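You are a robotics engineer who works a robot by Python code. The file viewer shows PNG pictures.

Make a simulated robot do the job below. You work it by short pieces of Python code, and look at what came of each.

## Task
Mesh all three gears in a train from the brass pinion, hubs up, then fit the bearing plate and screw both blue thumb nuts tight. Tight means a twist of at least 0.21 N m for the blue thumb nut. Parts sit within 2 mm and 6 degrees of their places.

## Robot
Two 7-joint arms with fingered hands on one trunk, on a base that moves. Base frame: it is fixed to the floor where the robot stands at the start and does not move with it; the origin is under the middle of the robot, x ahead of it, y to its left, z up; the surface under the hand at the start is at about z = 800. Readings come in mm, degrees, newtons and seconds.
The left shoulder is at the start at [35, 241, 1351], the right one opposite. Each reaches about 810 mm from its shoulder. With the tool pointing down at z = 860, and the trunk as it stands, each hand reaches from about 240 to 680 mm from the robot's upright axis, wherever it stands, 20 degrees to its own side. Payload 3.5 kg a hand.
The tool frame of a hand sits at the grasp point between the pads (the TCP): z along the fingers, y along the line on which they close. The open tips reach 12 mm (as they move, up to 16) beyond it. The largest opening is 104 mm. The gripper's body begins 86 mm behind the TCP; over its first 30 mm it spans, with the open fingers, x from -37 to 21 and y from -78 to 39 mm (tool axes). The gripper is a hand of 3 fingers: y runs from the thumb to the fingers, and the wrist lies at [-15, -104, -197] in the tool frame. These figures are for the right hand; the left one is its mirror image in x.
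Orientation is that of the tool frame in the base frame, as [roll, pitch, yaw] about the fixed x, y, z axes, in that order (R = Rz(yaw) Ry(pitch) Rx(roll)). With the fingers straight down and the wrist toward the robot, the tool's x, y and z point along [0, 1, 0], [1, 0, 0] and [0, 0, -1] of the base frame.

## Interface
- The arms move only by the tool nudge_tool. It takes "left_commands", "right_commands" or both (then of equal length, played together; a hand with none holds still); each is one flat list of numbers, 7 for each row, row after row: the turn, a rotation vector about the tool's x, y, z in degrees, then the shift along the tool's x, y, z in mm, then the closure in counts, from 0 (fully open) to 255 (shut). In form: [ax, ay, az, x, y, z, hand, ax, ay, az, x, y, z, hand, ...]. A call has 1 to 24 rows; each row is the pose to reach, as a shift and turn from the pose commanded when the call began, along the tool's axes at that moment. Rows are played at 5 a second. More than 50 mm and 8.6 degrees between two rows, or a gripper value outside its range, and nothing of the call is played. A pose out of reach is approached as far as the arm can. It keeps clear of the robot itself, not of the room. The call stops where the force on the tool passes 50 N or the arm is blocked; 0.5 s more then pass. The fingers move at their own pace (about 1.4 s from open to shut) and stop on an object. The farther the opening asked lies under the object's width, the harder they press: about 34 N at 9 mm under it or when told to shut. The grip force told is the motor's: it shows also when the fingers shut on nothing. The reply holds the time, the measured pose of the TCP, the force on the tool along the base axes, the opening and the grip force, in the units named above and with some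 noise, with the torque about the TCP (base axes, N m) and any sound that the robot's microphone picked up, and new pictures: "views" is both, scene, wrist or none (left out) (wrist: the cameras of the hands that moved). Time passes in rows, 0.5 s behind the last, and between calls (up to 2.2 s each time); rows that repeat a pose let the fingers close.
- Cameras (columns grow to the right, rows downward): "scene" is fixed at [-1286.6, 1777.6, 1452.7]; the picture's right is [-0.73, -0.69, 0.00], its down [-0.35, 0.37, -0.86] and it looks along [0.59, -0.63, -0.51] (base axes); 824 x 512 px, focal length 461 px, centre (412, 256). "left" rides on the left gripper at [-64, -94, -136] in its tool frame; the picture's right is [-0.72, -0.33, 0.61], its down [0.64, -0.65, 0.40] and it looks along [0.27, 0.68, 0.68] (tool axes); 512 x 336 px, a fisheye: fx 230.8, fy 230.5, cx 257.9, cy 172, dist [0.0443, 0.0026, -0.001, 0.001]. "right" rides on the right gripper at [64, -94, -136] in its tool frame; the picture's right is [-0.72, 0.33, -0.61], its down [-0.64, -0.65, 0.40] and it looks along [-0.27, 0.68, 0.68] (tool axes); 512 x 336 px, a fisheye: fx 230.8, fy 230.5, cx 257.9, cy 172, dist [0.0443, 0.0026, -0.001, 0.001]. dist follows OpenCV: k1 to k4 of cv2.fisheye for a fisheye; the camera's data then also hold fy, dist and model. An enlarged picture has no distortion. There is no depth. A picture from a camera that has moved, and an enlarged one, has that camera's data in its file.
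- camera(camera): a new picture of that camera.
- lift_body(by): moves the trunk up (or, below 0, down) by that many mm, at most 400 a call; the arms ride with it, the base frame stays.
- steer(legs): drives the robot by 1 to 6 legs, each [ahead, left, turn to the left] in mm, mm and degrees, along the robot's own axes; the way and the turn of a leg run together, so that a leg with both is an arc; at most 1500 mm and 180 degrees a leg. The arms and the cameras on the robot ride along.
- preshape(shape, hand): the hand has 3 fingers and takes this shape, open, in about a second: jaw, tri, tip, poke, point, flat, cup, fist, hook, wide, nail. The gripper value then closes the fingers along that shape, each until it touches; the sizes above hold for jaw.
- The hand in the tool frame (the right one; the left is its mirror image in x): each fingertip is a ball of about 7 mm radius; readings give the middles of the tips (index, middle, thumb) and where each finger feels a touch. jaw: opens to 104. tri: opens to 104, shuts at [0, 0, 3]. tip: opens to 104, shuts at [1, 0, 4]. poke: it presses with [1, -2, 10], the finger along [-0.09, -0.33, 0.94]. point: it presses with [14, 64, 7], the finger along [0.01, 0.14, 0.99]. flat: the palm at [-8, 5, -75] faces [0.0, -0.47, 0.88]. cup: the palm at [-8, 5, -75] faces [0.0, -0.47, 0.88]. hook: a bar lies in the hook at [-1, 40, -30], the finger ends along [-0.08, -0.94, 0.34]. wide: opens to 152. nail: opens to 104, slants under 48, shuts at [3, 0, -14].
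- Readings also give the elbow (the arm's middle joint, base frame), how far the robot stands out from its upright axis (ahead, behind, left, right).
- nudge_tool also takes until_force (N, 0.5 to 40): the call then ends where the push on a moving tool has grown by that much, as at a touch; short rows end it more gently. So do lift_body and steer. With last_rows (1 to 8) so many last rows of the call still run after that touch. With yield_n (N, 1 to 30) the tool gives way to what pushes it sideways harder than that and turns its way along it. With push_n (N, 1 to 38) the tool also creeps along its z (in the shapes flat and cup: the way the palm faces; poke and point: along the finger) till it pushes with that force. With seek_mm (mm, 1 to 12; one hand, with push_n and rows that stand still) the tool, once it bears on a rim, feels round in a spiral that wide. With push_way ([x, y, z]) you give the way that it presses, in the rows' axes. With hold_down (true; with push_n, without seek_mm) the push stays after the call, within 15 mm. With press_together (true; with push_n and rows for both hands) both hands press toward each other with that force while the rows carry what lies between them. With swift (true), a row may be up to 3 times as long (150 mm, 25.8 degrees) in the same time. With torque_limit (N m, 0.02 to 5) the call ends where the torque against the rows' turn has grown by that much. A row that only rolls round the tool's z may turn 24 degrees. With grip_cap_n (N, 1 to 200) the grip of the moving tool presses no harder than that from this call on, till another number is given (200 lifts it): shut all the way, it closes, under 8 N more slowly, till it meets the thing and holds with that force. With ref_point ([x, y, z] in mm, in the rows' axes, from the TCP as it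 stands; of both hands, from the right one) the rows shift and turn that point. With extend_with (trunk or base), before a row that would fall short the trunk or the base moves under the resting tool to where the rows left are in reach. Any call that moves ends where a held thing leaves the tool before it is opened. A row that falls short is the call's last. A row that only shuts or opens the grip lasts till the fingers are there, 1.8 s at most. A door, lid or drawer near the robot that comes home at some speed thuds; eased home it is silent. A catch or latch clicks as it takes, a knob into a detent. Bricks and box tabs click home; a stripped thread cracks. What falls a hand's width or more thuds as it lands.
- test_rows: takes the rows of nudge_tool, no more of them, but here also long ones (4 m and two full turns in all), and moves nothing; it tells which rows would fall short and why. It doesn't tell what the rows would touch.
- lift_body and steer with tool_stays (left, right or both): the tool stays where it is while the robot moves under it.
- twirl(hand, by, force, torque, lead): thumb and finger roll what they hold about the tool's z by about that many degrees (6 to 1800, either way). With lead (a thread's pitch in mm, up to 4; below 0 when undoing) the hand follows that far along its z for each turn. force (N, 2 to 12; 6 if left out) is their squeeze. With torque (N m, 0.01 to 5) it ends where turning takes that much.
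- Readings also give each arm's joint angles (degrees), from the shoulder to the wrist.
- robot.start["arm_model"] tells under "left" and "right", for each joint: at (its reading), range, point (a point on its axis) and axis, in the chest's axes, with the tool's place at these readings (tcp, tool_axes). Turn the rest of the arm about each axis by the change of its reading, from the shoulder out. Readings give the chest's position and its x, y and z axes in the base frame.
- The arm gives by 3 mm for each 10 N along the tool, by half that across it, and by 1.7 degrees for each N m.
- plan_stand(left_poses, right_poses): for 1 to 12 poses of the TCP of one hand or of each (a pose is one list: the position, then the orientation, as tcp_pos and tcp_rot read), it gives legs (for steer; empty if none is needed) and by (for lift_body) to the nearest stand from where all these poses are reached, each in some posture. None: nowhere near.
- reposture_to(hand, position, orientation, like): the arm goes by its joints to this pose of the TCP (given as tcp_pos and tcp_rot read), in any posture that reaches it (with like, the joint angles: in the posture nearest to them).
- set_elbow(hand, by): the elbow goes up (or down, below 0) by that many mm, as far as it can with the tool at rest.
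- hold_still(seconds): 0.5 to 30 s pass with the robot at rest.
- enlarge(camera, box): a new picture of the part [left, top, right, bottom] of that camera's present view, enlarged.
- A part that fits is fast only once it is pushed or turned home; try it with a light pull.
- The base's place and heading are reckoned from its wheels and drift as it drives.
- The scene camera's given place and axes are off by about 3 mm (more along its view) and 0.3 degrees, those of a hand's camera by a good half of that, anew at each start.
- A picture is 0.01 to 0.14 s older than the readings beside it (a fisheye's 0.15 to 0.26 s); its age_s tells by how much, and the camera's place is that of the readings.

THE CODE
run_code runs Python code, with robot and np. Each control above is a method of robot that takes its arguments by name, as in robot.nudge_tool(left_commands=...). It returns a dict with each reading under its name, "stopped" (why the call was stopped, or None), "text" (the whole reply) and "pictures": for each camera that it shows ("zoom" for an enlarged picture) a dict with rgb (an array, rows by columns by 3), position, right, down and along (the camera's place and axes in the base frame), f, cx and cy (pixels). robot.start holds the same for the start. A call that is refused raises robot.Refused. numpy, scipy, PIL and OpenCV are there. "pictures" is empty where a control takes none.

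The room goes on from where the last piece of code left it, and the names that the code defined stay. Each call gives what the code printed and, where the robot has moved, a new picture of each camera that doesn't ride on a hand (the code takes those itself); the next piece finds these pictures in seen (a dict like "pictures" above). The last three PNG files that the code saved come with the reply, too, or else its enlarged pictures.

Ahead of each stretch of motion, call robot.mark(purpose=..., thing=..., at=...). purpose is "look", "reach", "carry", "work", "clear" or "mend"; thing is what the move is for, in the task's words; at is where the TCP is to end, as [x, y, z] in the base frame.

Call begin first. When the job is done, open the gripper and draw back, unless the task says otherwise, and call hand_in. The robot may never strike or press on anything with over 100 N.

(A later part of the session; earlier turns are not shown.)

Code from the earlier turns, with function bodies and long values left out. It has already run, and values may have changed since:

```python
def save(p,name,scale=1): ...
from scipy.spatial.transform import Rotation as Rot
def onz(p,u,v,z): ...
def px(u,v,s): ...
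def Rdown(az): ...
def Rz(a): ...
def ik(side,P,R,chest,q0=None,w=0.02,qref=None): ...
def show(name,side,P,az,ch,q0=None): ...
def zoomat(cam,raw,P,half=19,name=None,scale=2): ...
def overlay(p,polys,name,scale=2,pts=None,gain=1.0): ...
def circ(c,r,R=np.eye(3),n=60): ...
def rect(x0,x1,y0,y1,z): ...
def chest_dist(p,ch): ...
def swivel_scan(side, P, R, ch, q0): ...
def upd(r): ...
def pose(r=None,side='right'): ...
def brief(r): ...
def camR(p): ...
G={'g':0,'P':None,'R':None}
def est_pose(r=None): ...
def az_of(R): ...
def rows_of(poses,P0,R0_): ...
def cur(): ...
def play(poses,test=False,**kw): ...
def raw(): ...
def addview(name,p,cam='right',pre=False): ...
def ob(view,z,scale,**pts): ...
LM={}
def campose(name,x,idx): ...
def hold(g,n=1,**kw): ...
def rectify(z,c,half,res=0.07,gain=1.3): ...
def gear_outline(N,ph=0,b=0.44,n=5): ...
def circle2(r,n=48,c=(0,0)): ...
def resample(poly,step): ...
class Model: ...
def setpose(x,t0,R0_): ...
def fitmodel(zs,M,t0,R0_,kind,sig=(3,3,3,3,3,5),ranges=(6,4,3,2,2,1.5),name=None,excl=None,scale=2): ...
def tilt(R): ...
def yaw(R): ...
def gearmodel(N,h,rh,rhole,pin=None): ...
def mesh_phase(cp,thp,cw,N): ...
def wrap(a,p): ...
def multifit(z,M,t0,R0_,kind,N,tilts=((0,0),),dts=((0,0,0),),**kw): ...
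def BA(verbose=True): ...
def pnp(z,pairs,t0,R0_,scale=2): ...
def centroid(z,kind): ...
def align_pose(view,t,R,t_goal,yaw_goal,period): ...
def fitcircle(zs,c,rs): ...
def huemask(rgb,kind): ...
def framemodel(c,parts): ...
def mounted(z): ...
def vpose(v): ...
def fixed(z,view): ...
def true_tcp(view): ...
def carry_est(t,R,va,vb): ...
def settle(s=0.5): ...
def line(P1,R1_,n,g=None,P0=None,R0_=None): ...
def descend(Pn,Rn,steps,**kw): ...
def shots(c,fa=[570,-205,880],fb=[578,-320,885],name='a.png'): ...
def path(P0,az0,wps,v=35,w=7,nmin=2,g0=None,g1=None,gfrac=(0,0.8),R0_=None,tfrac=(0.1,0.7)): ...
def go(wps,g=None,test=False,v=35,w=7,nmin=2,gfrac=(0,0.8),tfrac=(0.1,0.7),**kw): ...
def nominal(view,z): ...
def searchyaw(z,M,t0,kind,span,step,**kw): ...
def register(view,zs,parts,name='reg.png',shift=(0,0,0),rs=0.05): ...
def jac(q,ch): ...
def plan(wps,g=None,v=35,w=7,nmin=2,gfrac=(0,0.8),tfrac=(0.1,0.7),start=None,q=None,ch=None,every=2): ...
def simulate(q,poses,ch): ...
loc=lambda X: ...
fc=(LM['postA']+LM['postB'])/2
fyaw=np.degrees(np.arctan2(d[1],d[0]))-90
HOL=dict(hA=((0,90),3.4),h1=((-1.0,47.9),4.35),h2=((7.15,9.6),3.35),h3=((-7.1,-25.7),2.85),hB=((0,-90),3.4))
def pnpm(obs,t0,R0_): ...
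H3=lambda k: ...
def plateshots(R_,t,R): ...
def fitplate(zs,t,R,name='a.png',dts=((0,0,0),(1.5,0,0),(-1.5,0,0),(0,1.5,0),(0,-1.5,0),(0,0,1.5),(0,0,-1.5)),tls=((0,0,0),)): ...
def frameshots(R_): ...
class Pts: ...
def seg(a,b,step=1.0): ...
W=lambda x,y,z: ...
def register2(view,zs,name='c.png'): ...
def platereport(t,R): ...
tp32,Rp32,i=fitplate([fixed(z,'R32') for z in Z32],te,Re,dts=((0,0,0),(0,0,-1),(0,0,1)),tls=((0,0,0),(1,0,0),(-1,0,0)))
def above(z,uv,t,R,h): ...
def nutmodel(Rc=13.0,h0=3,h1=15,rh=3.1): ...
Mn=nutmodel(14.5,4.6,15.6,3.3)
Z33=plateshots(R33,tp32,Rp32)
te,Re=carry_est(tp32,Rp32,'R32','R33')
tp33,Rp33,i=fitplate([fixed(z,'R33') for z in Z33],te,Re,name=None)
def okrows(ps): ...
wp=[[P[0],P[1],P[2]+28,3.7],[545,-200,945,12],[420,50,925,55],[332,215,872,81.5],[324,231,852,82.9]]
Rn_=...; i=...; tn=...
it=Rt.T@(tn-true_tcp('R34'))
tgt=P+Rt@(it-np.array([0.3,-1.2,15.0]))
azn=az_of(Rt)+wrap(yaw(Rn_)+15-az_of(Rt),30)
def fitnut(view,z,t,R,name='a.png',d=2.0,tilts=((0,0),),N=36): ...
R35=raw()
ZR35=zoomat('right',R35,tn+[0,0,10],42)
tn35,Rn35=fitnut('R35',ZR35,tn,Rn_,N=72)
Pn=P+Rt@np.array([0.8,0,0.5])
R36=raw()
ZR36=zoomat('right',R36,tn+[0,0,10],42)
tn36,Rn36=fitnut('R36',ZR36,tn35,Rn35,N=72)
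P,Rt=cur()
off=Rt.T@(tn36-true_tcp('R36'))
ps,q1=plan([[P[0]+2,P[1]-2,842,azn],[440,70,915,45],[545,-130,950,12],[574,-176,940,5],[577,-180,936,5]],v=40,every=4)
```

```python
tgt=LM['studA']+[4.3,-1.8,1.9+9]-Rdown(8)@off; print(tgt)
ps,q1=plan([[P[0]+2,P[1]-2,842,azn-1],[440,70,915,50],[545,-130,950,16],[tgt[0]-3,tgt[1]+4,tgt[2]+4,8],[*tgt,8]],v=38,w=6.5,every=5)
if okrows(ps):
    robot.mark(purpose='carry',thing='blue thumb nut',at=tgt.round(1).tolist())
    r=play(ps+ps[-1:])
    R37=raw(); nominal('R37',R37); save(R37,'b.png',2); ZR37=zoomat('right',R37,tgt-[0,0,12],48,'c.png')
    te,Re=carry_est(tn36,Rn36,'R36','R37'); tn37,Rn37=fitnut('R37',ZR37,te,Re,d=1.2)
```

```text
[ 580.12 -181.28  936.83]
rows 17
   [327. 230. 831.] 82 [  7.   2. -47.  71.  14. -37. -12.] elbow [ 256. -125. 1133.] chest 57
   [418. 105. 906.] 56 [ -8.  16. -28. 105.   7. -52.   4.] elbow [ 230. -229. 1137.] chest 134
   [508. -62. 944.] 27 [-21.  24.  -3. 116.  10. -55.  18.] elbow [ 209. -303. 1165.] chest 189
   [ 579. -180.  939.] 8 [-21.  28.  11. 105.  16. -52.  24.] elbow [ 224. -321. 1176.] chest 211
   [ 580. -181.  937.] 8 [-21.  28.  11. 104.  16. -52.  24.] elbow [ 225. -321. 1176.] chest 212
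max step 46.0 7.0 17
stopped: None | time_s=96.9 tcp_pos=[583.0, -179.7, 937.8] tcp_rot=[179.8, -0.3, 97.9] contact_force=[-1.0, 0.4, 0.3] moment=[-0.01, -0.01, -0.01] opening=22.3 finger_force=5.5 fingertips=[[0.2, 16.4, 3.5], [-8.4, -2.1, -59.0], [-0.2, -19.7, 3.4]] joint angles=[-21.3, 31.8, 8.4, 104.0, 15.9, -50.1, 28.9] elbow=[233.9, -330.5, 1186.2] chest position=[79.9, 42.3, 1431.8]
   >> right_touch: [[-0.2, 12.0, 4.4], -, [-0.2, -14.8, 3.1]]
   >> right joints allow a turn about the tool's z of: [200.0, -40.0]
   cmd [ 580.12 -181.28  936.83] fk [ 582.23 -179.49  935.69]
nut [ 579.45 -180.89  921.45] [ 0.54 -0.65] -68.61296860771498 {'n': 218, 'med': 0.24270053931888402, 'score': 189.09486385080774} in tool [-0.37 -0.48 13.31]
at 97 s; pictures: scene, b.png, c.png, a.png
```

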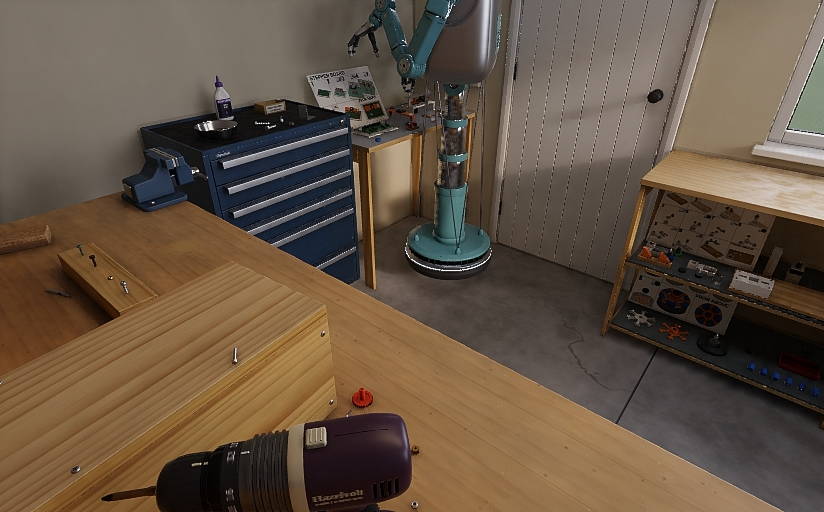

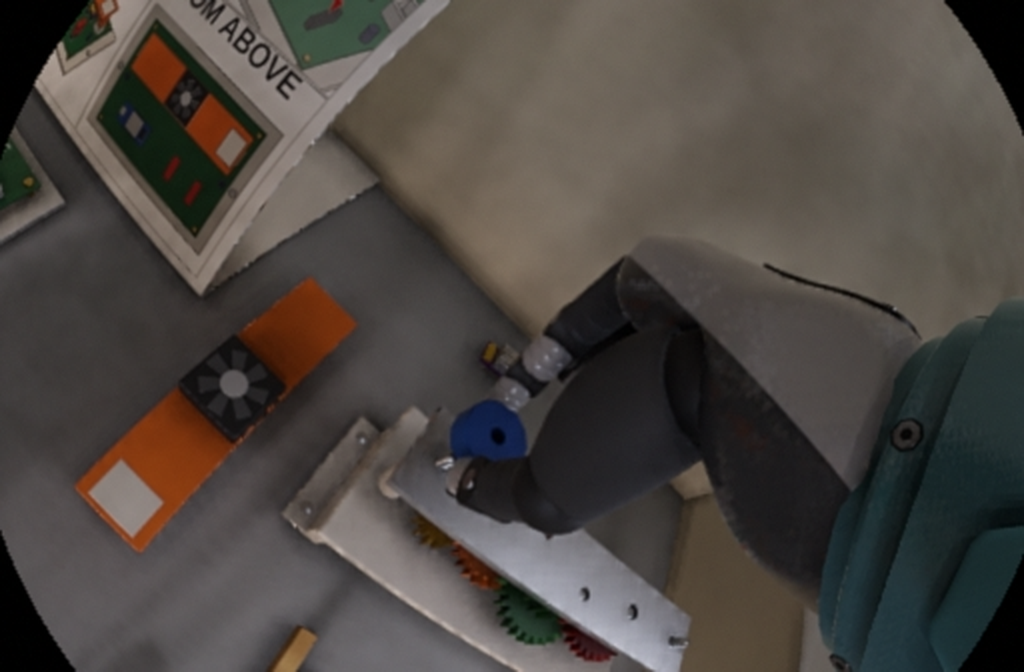

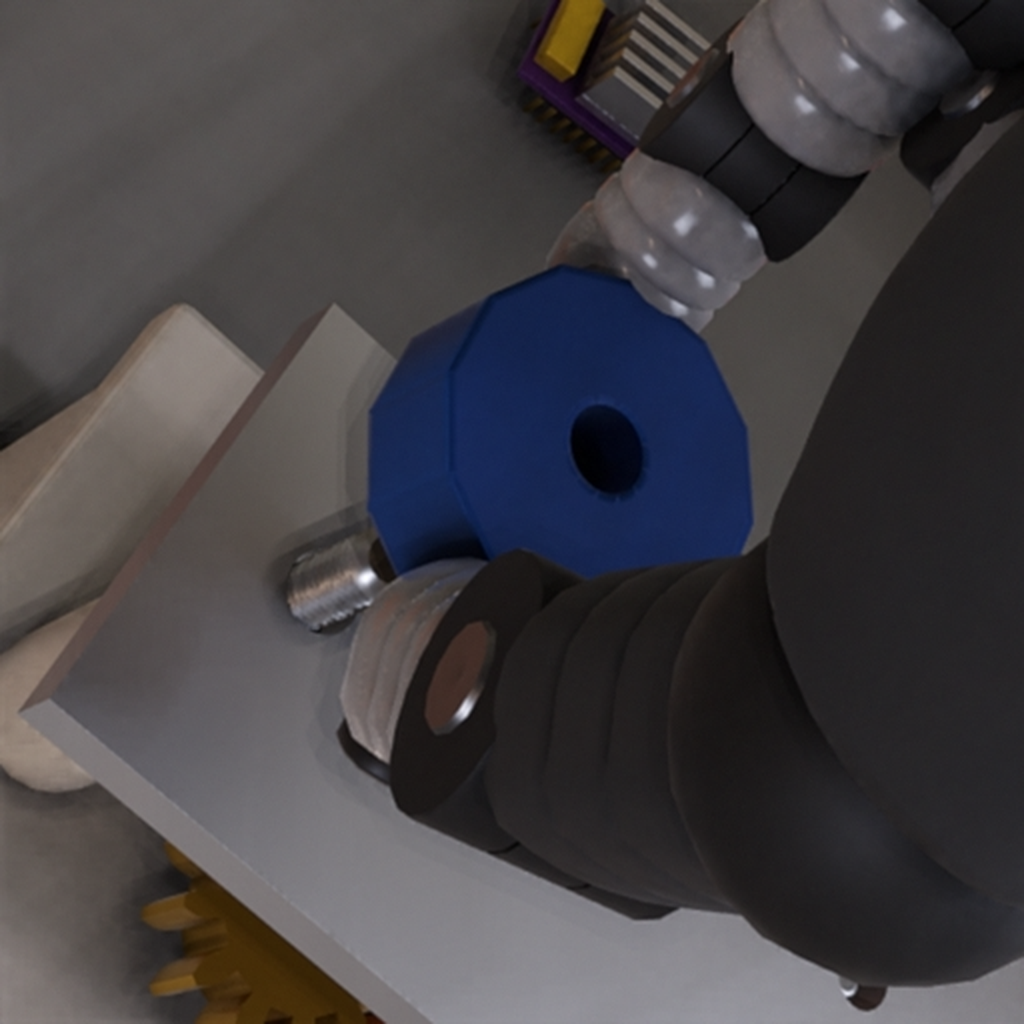

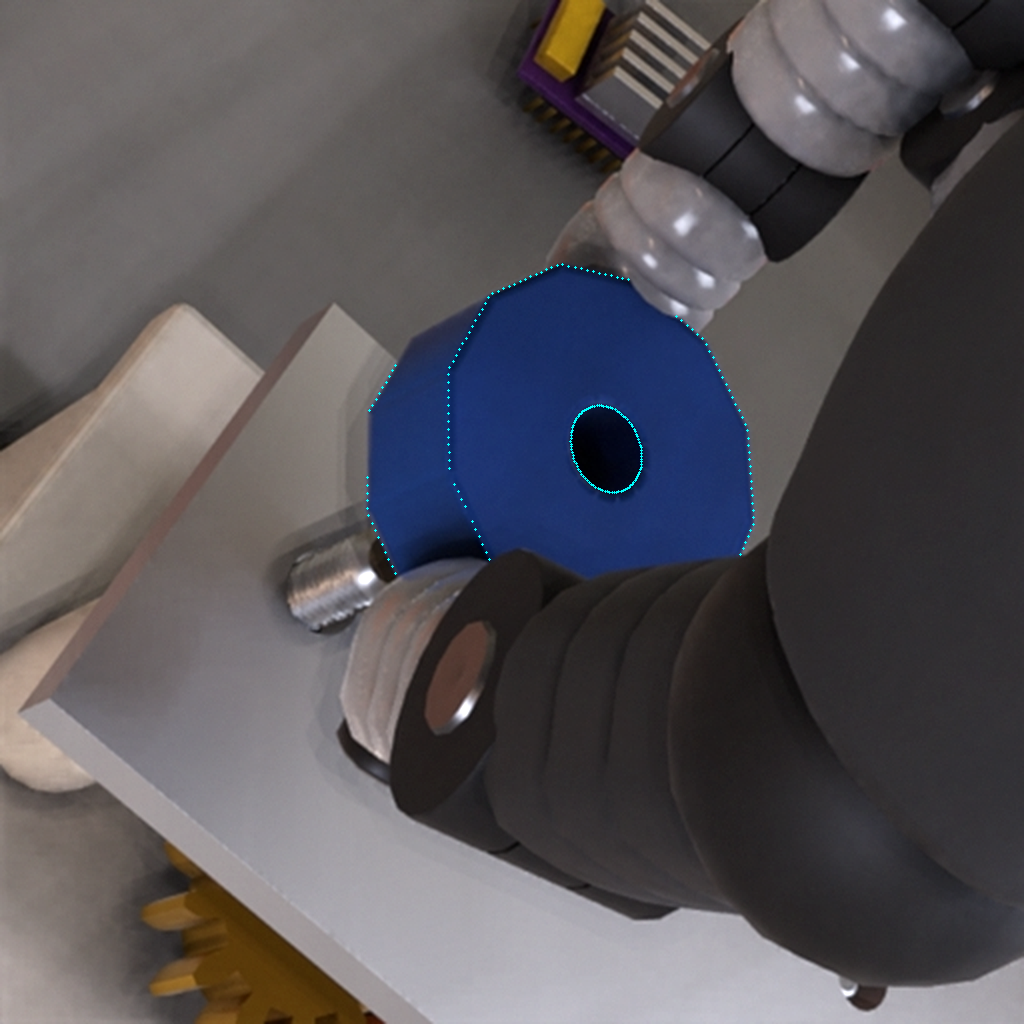

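```python
tpl,Rpl=np.r_[fc[:2],900.8],Rz(fyaw-180)
Z37=[zoomat('right',R37,tpl+Rpl@np.array(c),h) for c,h in [((8,-85,0),50),((8,-5,0),50),((0,75,0),40)]]
tp37,Rp37,i=fitplate([fixed(z,'R37') for z in Z37],tpl,Rpl,dts=((0,0,0),(2,0,0),(-2,0,0),(0,2,0),(0,-2,0),(0,0,2),(2,2,0),(3,0,2))); print(tp37,tilt(Rp37),yaw(Rp37),i)
hA_=tp37+Rp37@np.array([0,-90,11.2]); print('hole axis',hA_,'tip seen',onz(fixed(ZR37,'R37'),*px(386,560,2),hA_[2]),'nut',tn37)
overlay(fixed(ZR37,'R37'),[circ(hA_,2),circ(hA_-[0,0,1.2],3),circ(hA_-[0,0,11.2],3.4)],'b.png',gain=1.5)
```

```text
[ 580.77 -270.31  898.73] [-0.09 -0.31] -177.18896866103472 {'n': 894, 'med': 0.006882090574905274, 'score': 726.2035467879834}
hole axis [ 576.33 -180.48  910.42] tip seen [ 575.94 -179.99  910.42] nut [ 579.45 -180.89  921.45]
at 97 s; pictures: a.png, b.png
```

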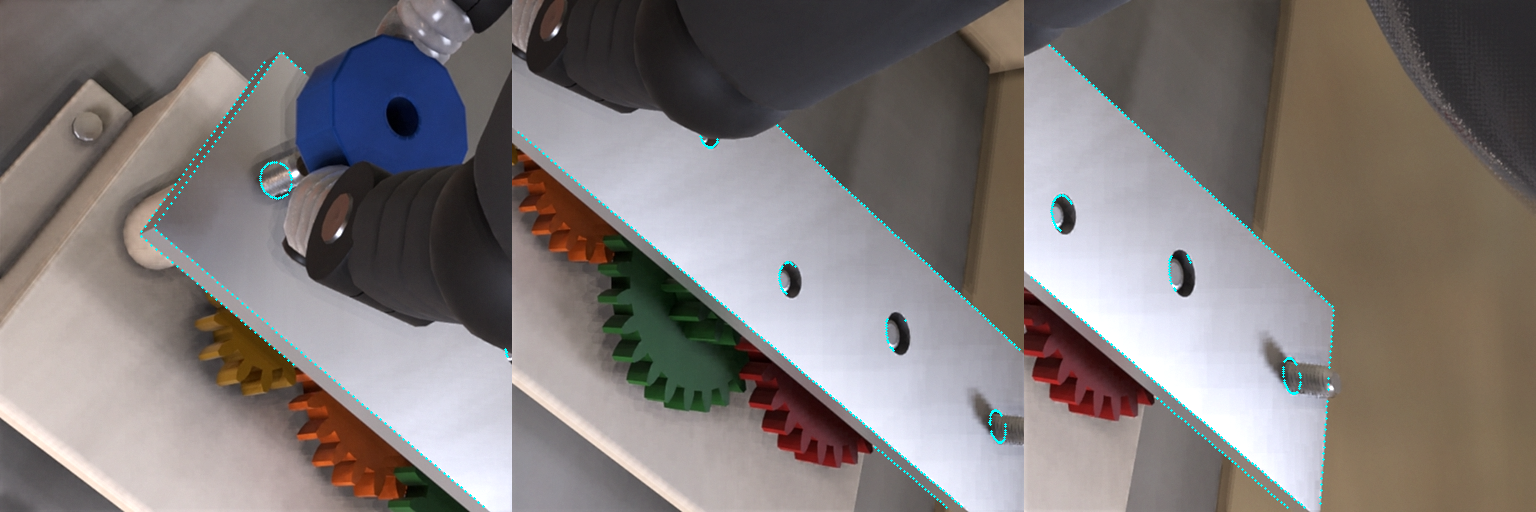

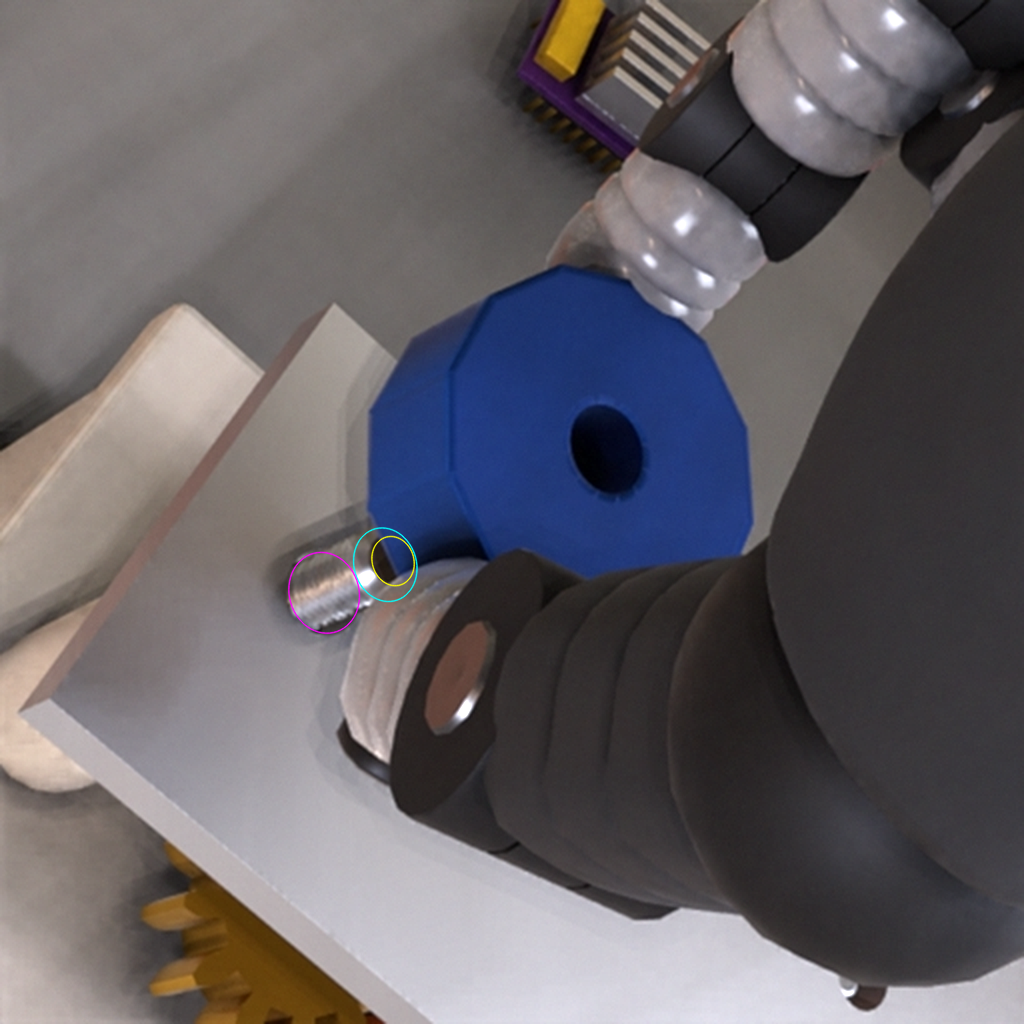

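```python
P,Rt=cur(); Pn=P+np.array([-2.85,0.65,0]); Rn=Rot.from_rotvec(np.radians([-0.1,-0.15,0])).as_matrix()@Rt
ps=line(Pn-[0,0,6.5],Rn,3); ps+=ps[-1:]
robot.mark(purpose='carry',thing='blue thumb nut',at=(Pn-[0,0,12]).round(1).tolist())
r=play(ps)
def studview(view,tn_,Rn_0,vprev,hole):
    R_=raw(); nominal(view,R_); Z=zoomat('right',R_,cur()[0]-[0,0,12],48)
    te,Re=carry_est(tn_,Rn_0,vprev,view); t,R=fitnut(view,Z,te,Re,d=1.0,name='b.png')
    cs=[((8,-85,0),50),((8,-5,0),50),((0,75,0),40)] if hole=='hB' else [((8,85,0),50),((0,10,0),55),((0,-70,0),55)]
    Zp=[zoomat('right',R_,tpl+Rpl@np.array(c),h) for c,h in cs]
    tp_,Rp_,i=fitplate([fixed(z,view) for z in Zp],tpl,Rpl,dts=((0,0,0),(2,0,0),(-2,0,0),(0,2,0),(0,-2,0),(0,0,2),(1,0,-2),(2,2,0),(3,0,2))); print('plate',tp_,tilt(Rp_),yaw(Rp_),i)
    h=tp_+Rp_@np.array([*HOL[hole][0],0]); print('nut - hole at plate top',t-h); return t,R,h,Z
tn38,Rn38,h38,ZR38=studview('R38',tn37,Rn37,'R37','hB')
```

```text
stopped: None | time_s=97.8 tcp_pos=[578.0, -180.5, 928.1] tcp_rot=[179.9, -0.2, 97.9] contact_force=[0.2, -0.6, -0.5] moment=[0.03, 0.03, 0.0] opening=22.3 finger_force=5.9 fingertips=[[0.2, 16.4, 3.5], [-8.4, -2.1, -59.0], [-0.2, -19.7, 3.4]] joint angles=[-21.4, 31.1, 8.1, 103.3, 15.2, -49.2, 28.9] elbow=[232.5, -330.3, 1181.0] chest position=[79.9, 42.1, 1431.8]
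   >> right_touch: [[-0.2, 11.8, 4.1], -, [-0.3, -14.7, 3.3]]
   >> right joints allow a turn about the tool's z of: [200.0, -40.0]
   cmd [ 577.27 -180.63  930.33] fk [ 579.44 -178.91  929.69]
nut [ 576.73 -180.33  916.6 ] [ 0.22 -0.48] -68.86866617088697 {'n': 228, 'med': 0.2465403277965607, 'score': 190.71940651215453} in tool [-0.29 -0.17 14.2 ]
plate [ 581.44 -270.21  901.72] [-0.22 -0.18] -176.6597246851748 {'n': 892, 'med': 0.009016232967762505, 'score': 731.6917548825742}
nut - hole at plate top [ 0.53  0.03 14.62]
at 98 s; pictures: scene, b.png, a.png
```

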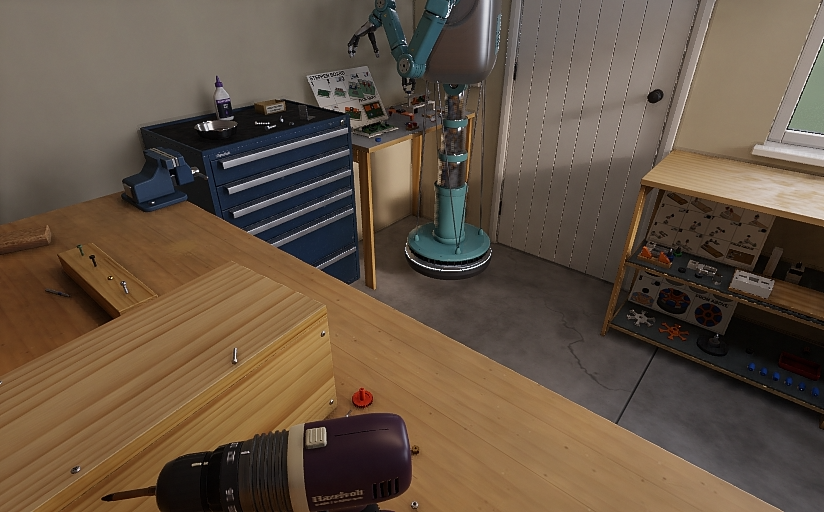

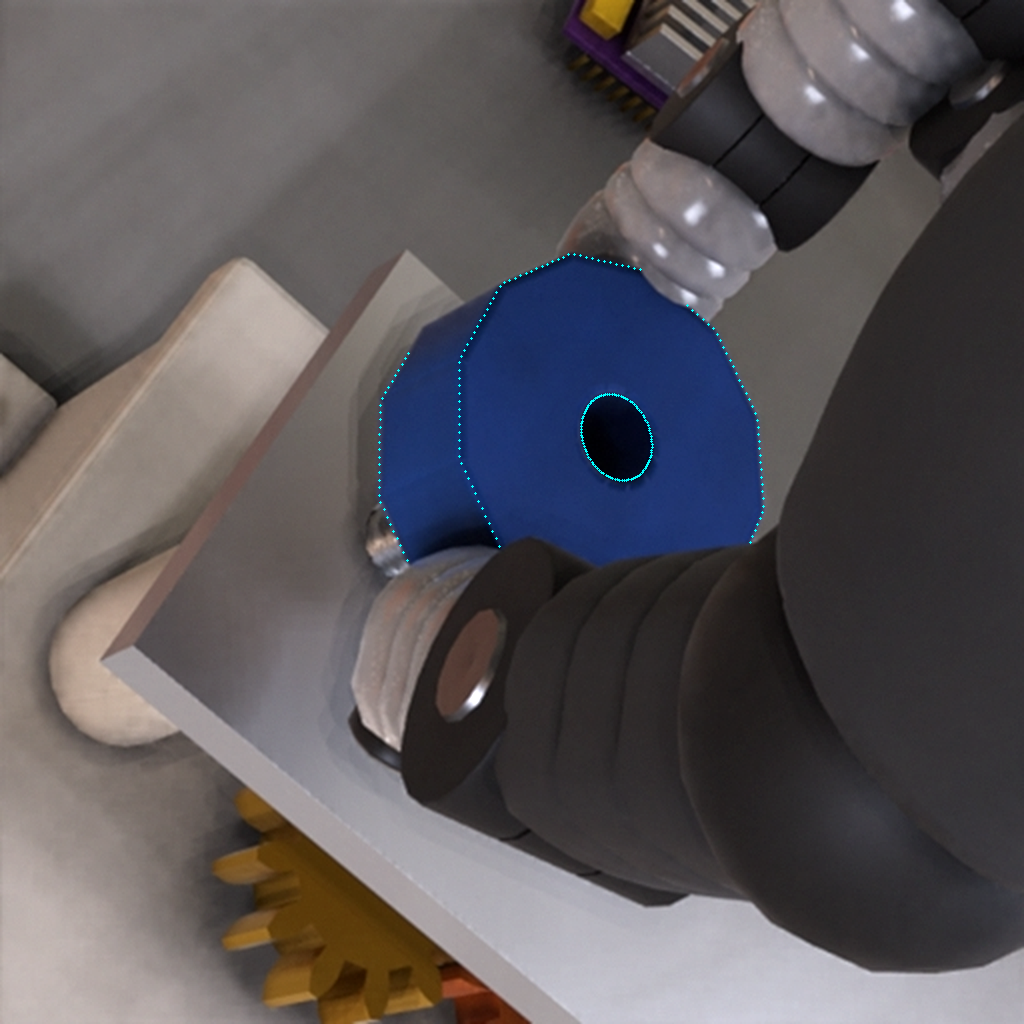

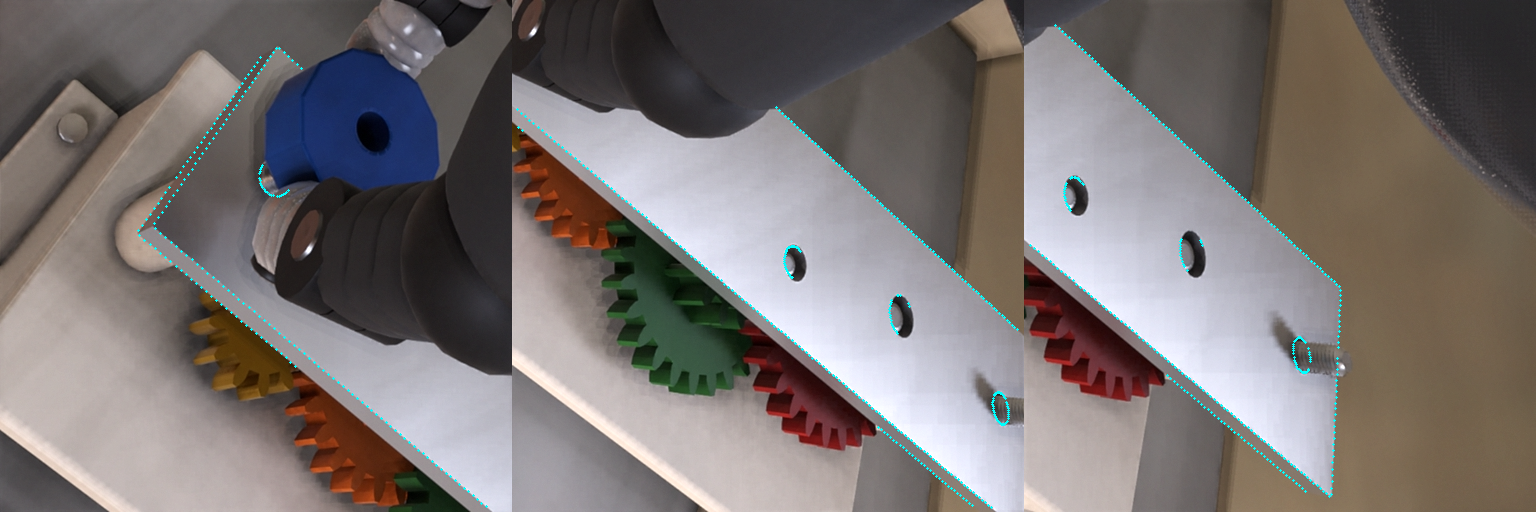

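```python
P,Rt=cur()
robot.mark(purpose='carry',thing='blue thumb nut',at=(P-[0,0,6]).round(1).tolist())
r=descend(P+[-0.15,0.1,0],Rt,[1.2,1.0,0.8]+[0.6]*13,until_force=2.5)
tn39,Rn39,h39,ZR39=studview('R39',tn38,Rn38,'R38','hB')
```

```text
stopped: stopped in row 9 (right hand): the force on the tool changed by as much as was asked; the commanded pose now lies on the row's line, as far along as the tool got | time_s=100.0 tcp_pos=[578.4, -180.4, 924.8] tcp_rot=[179.8, -0.3, 97.9] contact_force=[-0.2, -0.6, 0.3] moment=[0.03, 0.02, -0.01] opening=22.6 finger_force=6.1 fingertips=[[0.2, 16.4, 3.5], [-8.4, -2.1, -59.0], [-0.2, -19.7, 3.4]] joint angles=[-21.2, 30.7, 7.8, 102.2, 14.9, -48.3, 28.7] elbow=[231.9, -330.1, 1184.2] chest position=[79.9, 42.2, 1431.8]
   >> right_touch: [[0.1, 11.4, 4.7], -, [-0.1, -14.9, 2.6]]
   >> right joints allow a turn about the tool's z of: [200.0, -40.0]
   >> stopped in row 9 (right hand): the force on the tool changed by as much as was asked; the commanded pose now lies on the row's line, as far along as the tool got
   cmd None fk [ 578.67 -179.24  923.82]
nut [ 576.19 -179.22  910.67] [ 0.47 -0.7 ] -68.811153416663 {'n': 227, 'med': 0.21558481469350338, 'score': 192.48426823862334} in tool [-0.94 -0.74 12.98]
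plate [ 581.8  -269.57  900.79] [-0.17 -0.09] -176.60661092071877 {'n': 879, 'med': 0.004906942922736744, 'score': 722.4623984733694}
nut - hole at plate top [-0.29  0.51  9.75]
at 100 s; pictures: scene, b.png, a.png
```

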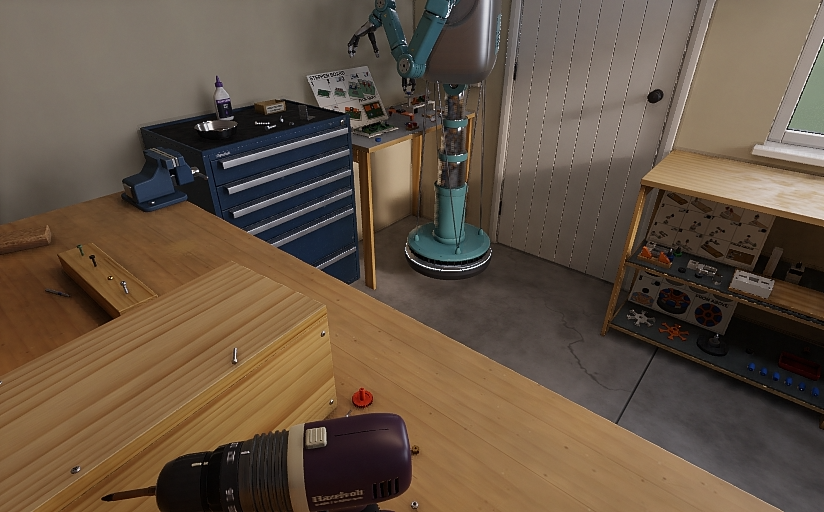

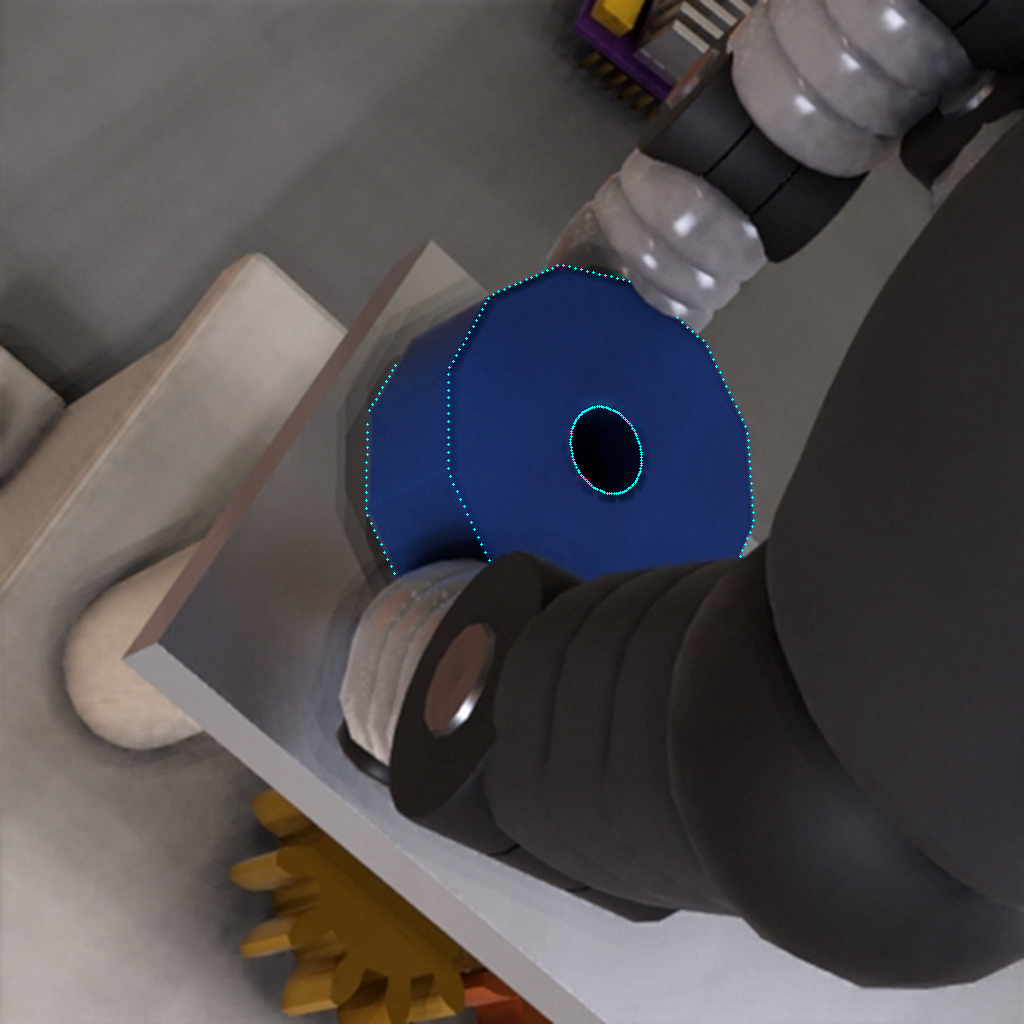

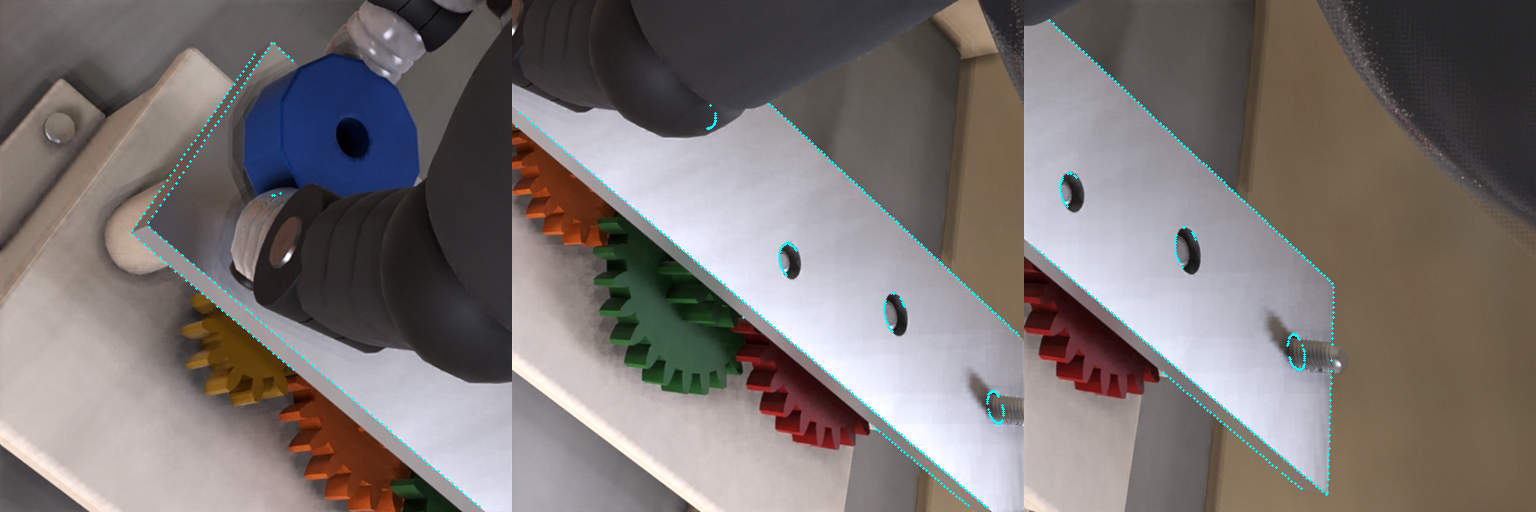

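```python
P,Rt=cur()
robot.mark(purpose='work',thing='blue thumb nut',at=(P-[0,0,1]).round(1).tolist())
r=upd(robot.twirl(hand='right',by=360,lead=1.0,force=6,torque=0.1)); brief(r); G['P']=None
def nutcheck(view,hole,h0,yaw0=0):
    R_=raw(); nominal(view,R_); Z=zoomat('right',R_,cur()[0]-[0,0,12],48)
    cs=[((8,-85,0),50),((8,-5,0),50),((0,75,0),40)] if hole=='hB' else [((8,85,0),50),((0,10,0),55),((0,-70,0),55)]
    Zp=[zoomat('right',R_,tpl+Rpl@np.array(c),h) for c,h in cs]
    tp_,Rp_,i=fitplate([fixed(z,view) for z in Zp],tpl,Rpl,dts=((0,0,0),(2,0,0),(-2,0,0),(0,2,0),(0,-2,0),(0,0,2),(1,0,-2),(2,2,0),(3,0,2)),name=None); print('plate',tp_,tilt(Rp_),yaw(Rp_),i)
    h=tp_+Rp_@np.array([*HOL[hole][0],0]); zf=fixed(Z,view)
    c=[fitmodel(zf,Mn,h+[0,0,hh],Rz(a),'blue',sig=(.7,.7,3,1,1,5),ranges=(6,4,3,2)) for hh in h0 for a in range(0,30,6)]
    b=max(c,key=lambda b:b[2]['score']); t,R,i=fitmodel(zf,Mn,b[0],b[1],'blue',sig=(3,3,3,5,5,5),ranges=(3,2,2,1.5),name='a.png')
    # height with the nut's axis put on the stud
    o=np.array(zf['position']); top=t+R@[0,0,15.6]; d=top-o; s=((h-o)[:2]@d[:2])/(d[:2]@d[:2])
    print('nut - hole',t-h,'tilt',tilt(R),'yaw',yaw(R)%30,i,'height on axis',round((o+d*s)[2]-15.6-h[2],2),'in tool',cur()[1].T@(t-true_tcp(view))); return t-h
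d=nutcheck('R40','hB',(7.5,9,10.5))
```

```text
stopped: None | time_s=122.4 tcp_pos=[578.8, -180.0, 924.4] tcp_rot=[179.8, -0.3, 97.9] contact_force=[-0.4, -0.3, 0.0] moment=[-0.02, -0.01, -0.03] opening=26.9 finger_force=0.0 fingertips=[[8.4, 20.3, 3.3], [-9.1, -3.0, -50.7], [-8.0, -22.9, 3.2]] joint angles=[-21.0, 30.7, 7.7, 102.1, 14.8, -48.3, 28.7] elbow=[231.8, -331.9, 1181.0] chest position=[79.9, 42.2, 1431.8]
   >> right_touch: [-, -, [-6.1, -16.1, 4.6]]
   >> fingers rolled: 359.0
   >> strokes: 11
plate [ 581.74 -269.53  900.85] [-0.16 -0.11] -176.6088463979406 {'n': 857, 'med': 0.0085602797057104, 'score': 723.9317756876756}
nut - hole [ 5.38 -1.59  7.68] tilt [-11.77   5.56] yaw 1.2429972903186233 {'n': 82, 'med': 0.25646671699673407, 'score': 50.27826204577886} height on axis 9.71 in tool [-4.08  3.98 14.66]
at 122 s; pictures: scene, a.png
```

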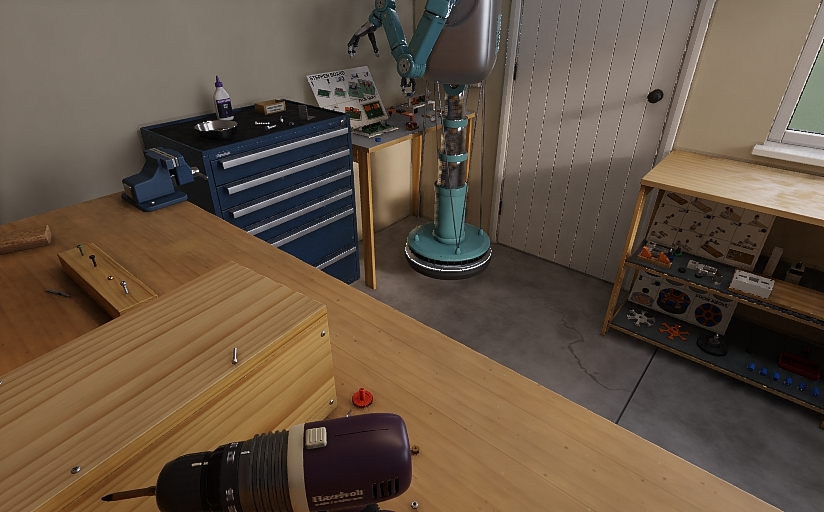

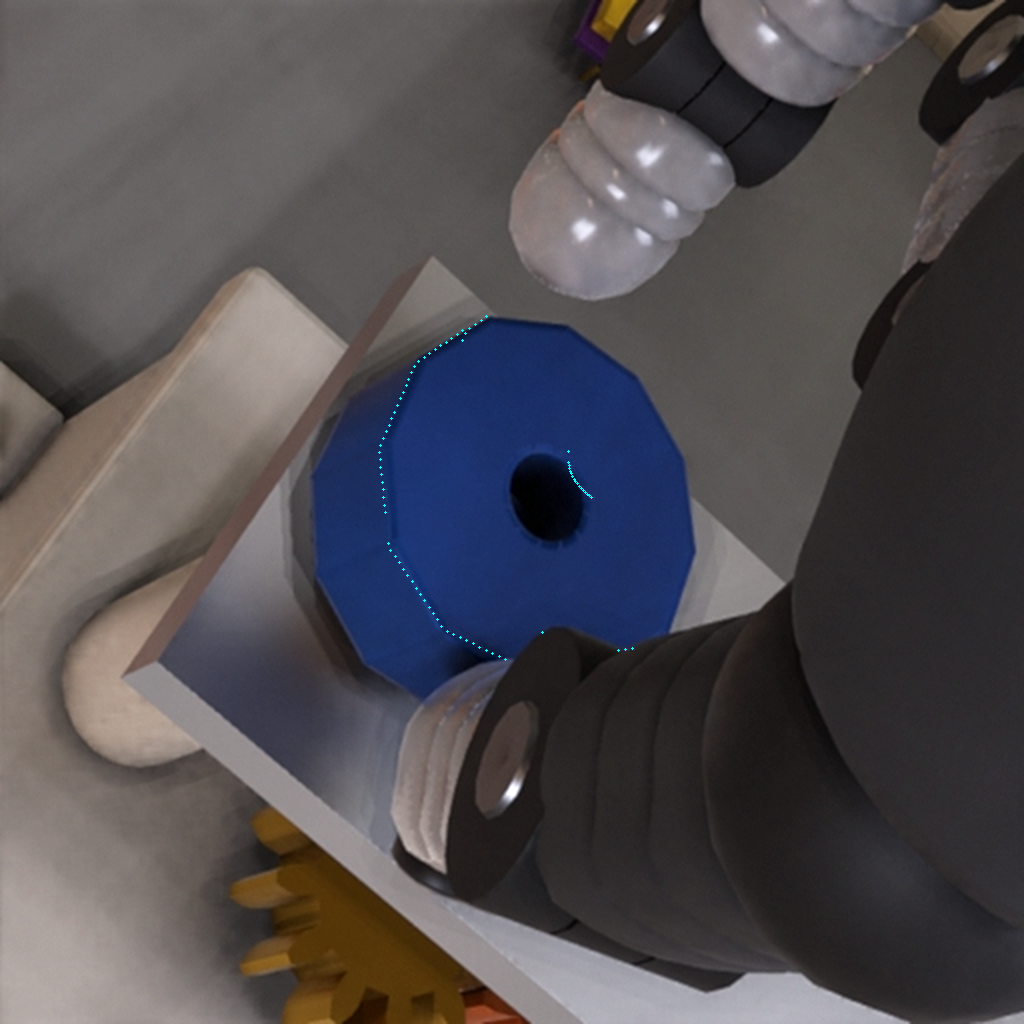

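```python
print(r['text'][-400:])
d=nutcheck('R40','hB',(0,1.5,3,4.5,6))
```

```text
6.1, 4.6]]
right_joint angles: [-21.0, 30.7, 7.7, 102.1, 14.8, -48.3, 28.7]
right_elbow: [231.8, -331.9, 1181.0]
trunk travel left (down, up): [-526.0, 228.0]
robot x, y, heading: [72.8, 34.8, 29.5]
stands out: [475.0, 240.0, 300.0, 476.0]
chest position: [79.9, 42.2, 1431.8]
chest axes: [[0.8704, 0.4921, -0.0164], [-0.4922, 0.8705, 0.0], [0.0143, 0.0081, 0.9999]]
fingers rolled: 359.0
strokes: 11
plate [ 581.75 -269.54  900.84] [-0.18 -0.1 ] -176.61344263103095 {'n': 865, 'med': 0.004249379877138957, 'score': 727.8633374838072}
nut - hole [-0.65  0.45  2.13] tilt [0.26 0.17] yaw 26.50579014233645 {'n': 266, 'med': 0.24756673497429738, 'score': 216.9630135774492} height on axis 1.19 in tool [-1.27 -1.71 20.23]
at 122 s; pictures: a.png
```

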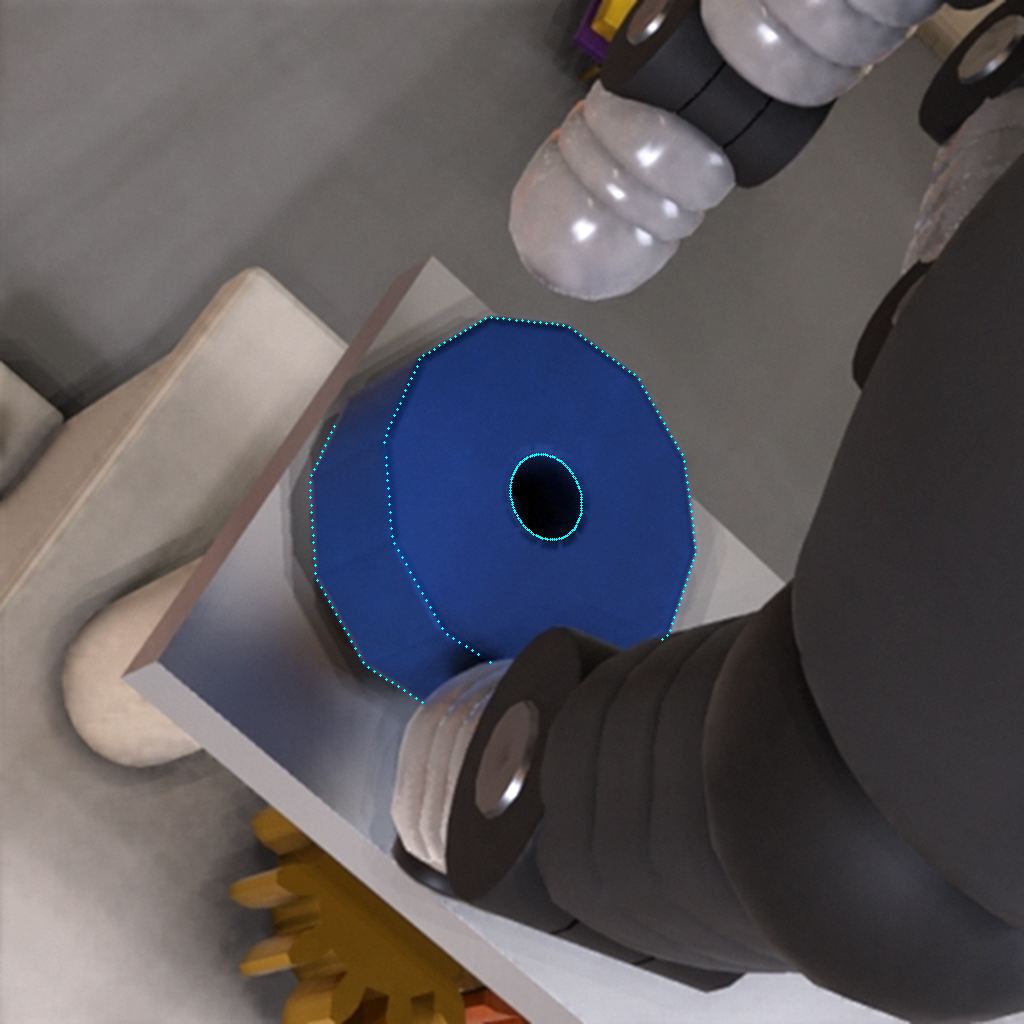

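```python
G['P']=None; P,Rt=cur(); Pn=P+Rt@np.array([-1.5,0,7.0])
robot.mark(purpose='work',thing='blue thumb nut',at=Pn.round(1).tolist())
r=play([(P,Rt,172)]+line(Pn,Rt,3,g=172))
d=nutcheck('R41','hB',(0,1.5,3))
r=upd(robot.twirl(hand='right',by=1080,lead=1.0,force=6,torque=0.29)); brief(r); G['P']=None
d=nutcheck('R42','hB',(-1.5,0,1.5,3))
```

```text
stopped: None | time_s=123.6 tcp_pos=[578.7, -181.7, 916.1] tcp_rot=[179.8, -0.2, 98.0] contact_force=[0.3, 0.3, -1.0] moment=[-0.01, 0.0, -0.01] opening=33.8 finger_force=0.0 fingertips=[[0.2, 24.0, 3.7], [-9.6, -3.7, -46.8], [0.2, -24.6, 3.0]] joint angles=[-20.8, 30.5, 7.4, 100.5, 14.7, -46.8, 28.4] elbow=[230.7, -330.4, 1180.4] chest position=[79.9, 42.2, 1431.8]
   >> right joints allow a turn about the tool's z of: [200.0, -40.0]
   cmd [ 579.47 -180.76  917.21] fk [ 579.95 -180.82  916.97]
plate [ 581.12 -270.04  900.45] [-0.18 -0.17] -176.64590028240144 {'n': 808, 'med': 0.005202087570287838, 'score': 677.1008304452903}
nut - hole [-0.85  0.55  2.42] tilt [ 0.26 -0.11] yaw 26.515972144612405 {'n': 257, 'med': 0.22628208208995307, 'score': 215.1494178834806} height on axis 1.28 in tool [ 0.88 -1.68 14.12]
stopped: None | time_s=197.9 tcp_pos=[571.0, -181.7, 913.1] tcp_rot=[-179.9, 0.4, 108.6] contact_force=[1.0, 0.7, 0.0] moment=[-0.01, 0.0, -0.02] opening=34.0 finger_force=0.1 fingertips=[[0.2, 24.0, 3.7], [-8.8, -3.9, -47.3], [0.1, -23.9, 3.9]] joint angles=[-15.0, 62.7, -26.9, 99.2, 8.3, -32.0, 66.5] elbow=[329.8, -394.9, 1278.8] chest position=[80.2, 42.2, 1431.6]
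   >> left_mean force: [0.15, -0.07, 0.13]
   >> right_mean force: [0.1, 0.35, 0.3]
   >> right_touch: [[-0.9, 18.1, 4.1], -, -]
   >> fingers rolled: 976.0
   >> strokes: 24
plate [ 579.91 -271.25  900.88] [-0.21 -0.1 ] -176.80720925023812 {'n': 638, 'med': 0.060683250973598064, 'score': 518.3755390027258}
nut - hole [-0.7   0.57 -0.69] tilt [ 0.21 -0.16] yaw 5.508579649398108 {'n': 288, 'med': 0.23068886801739671, 'score': 246.74274563152917} height on axis -1.55 in tool [-1.15  5.46 12.79]
at 198 s; pictures: scene, a.png
```

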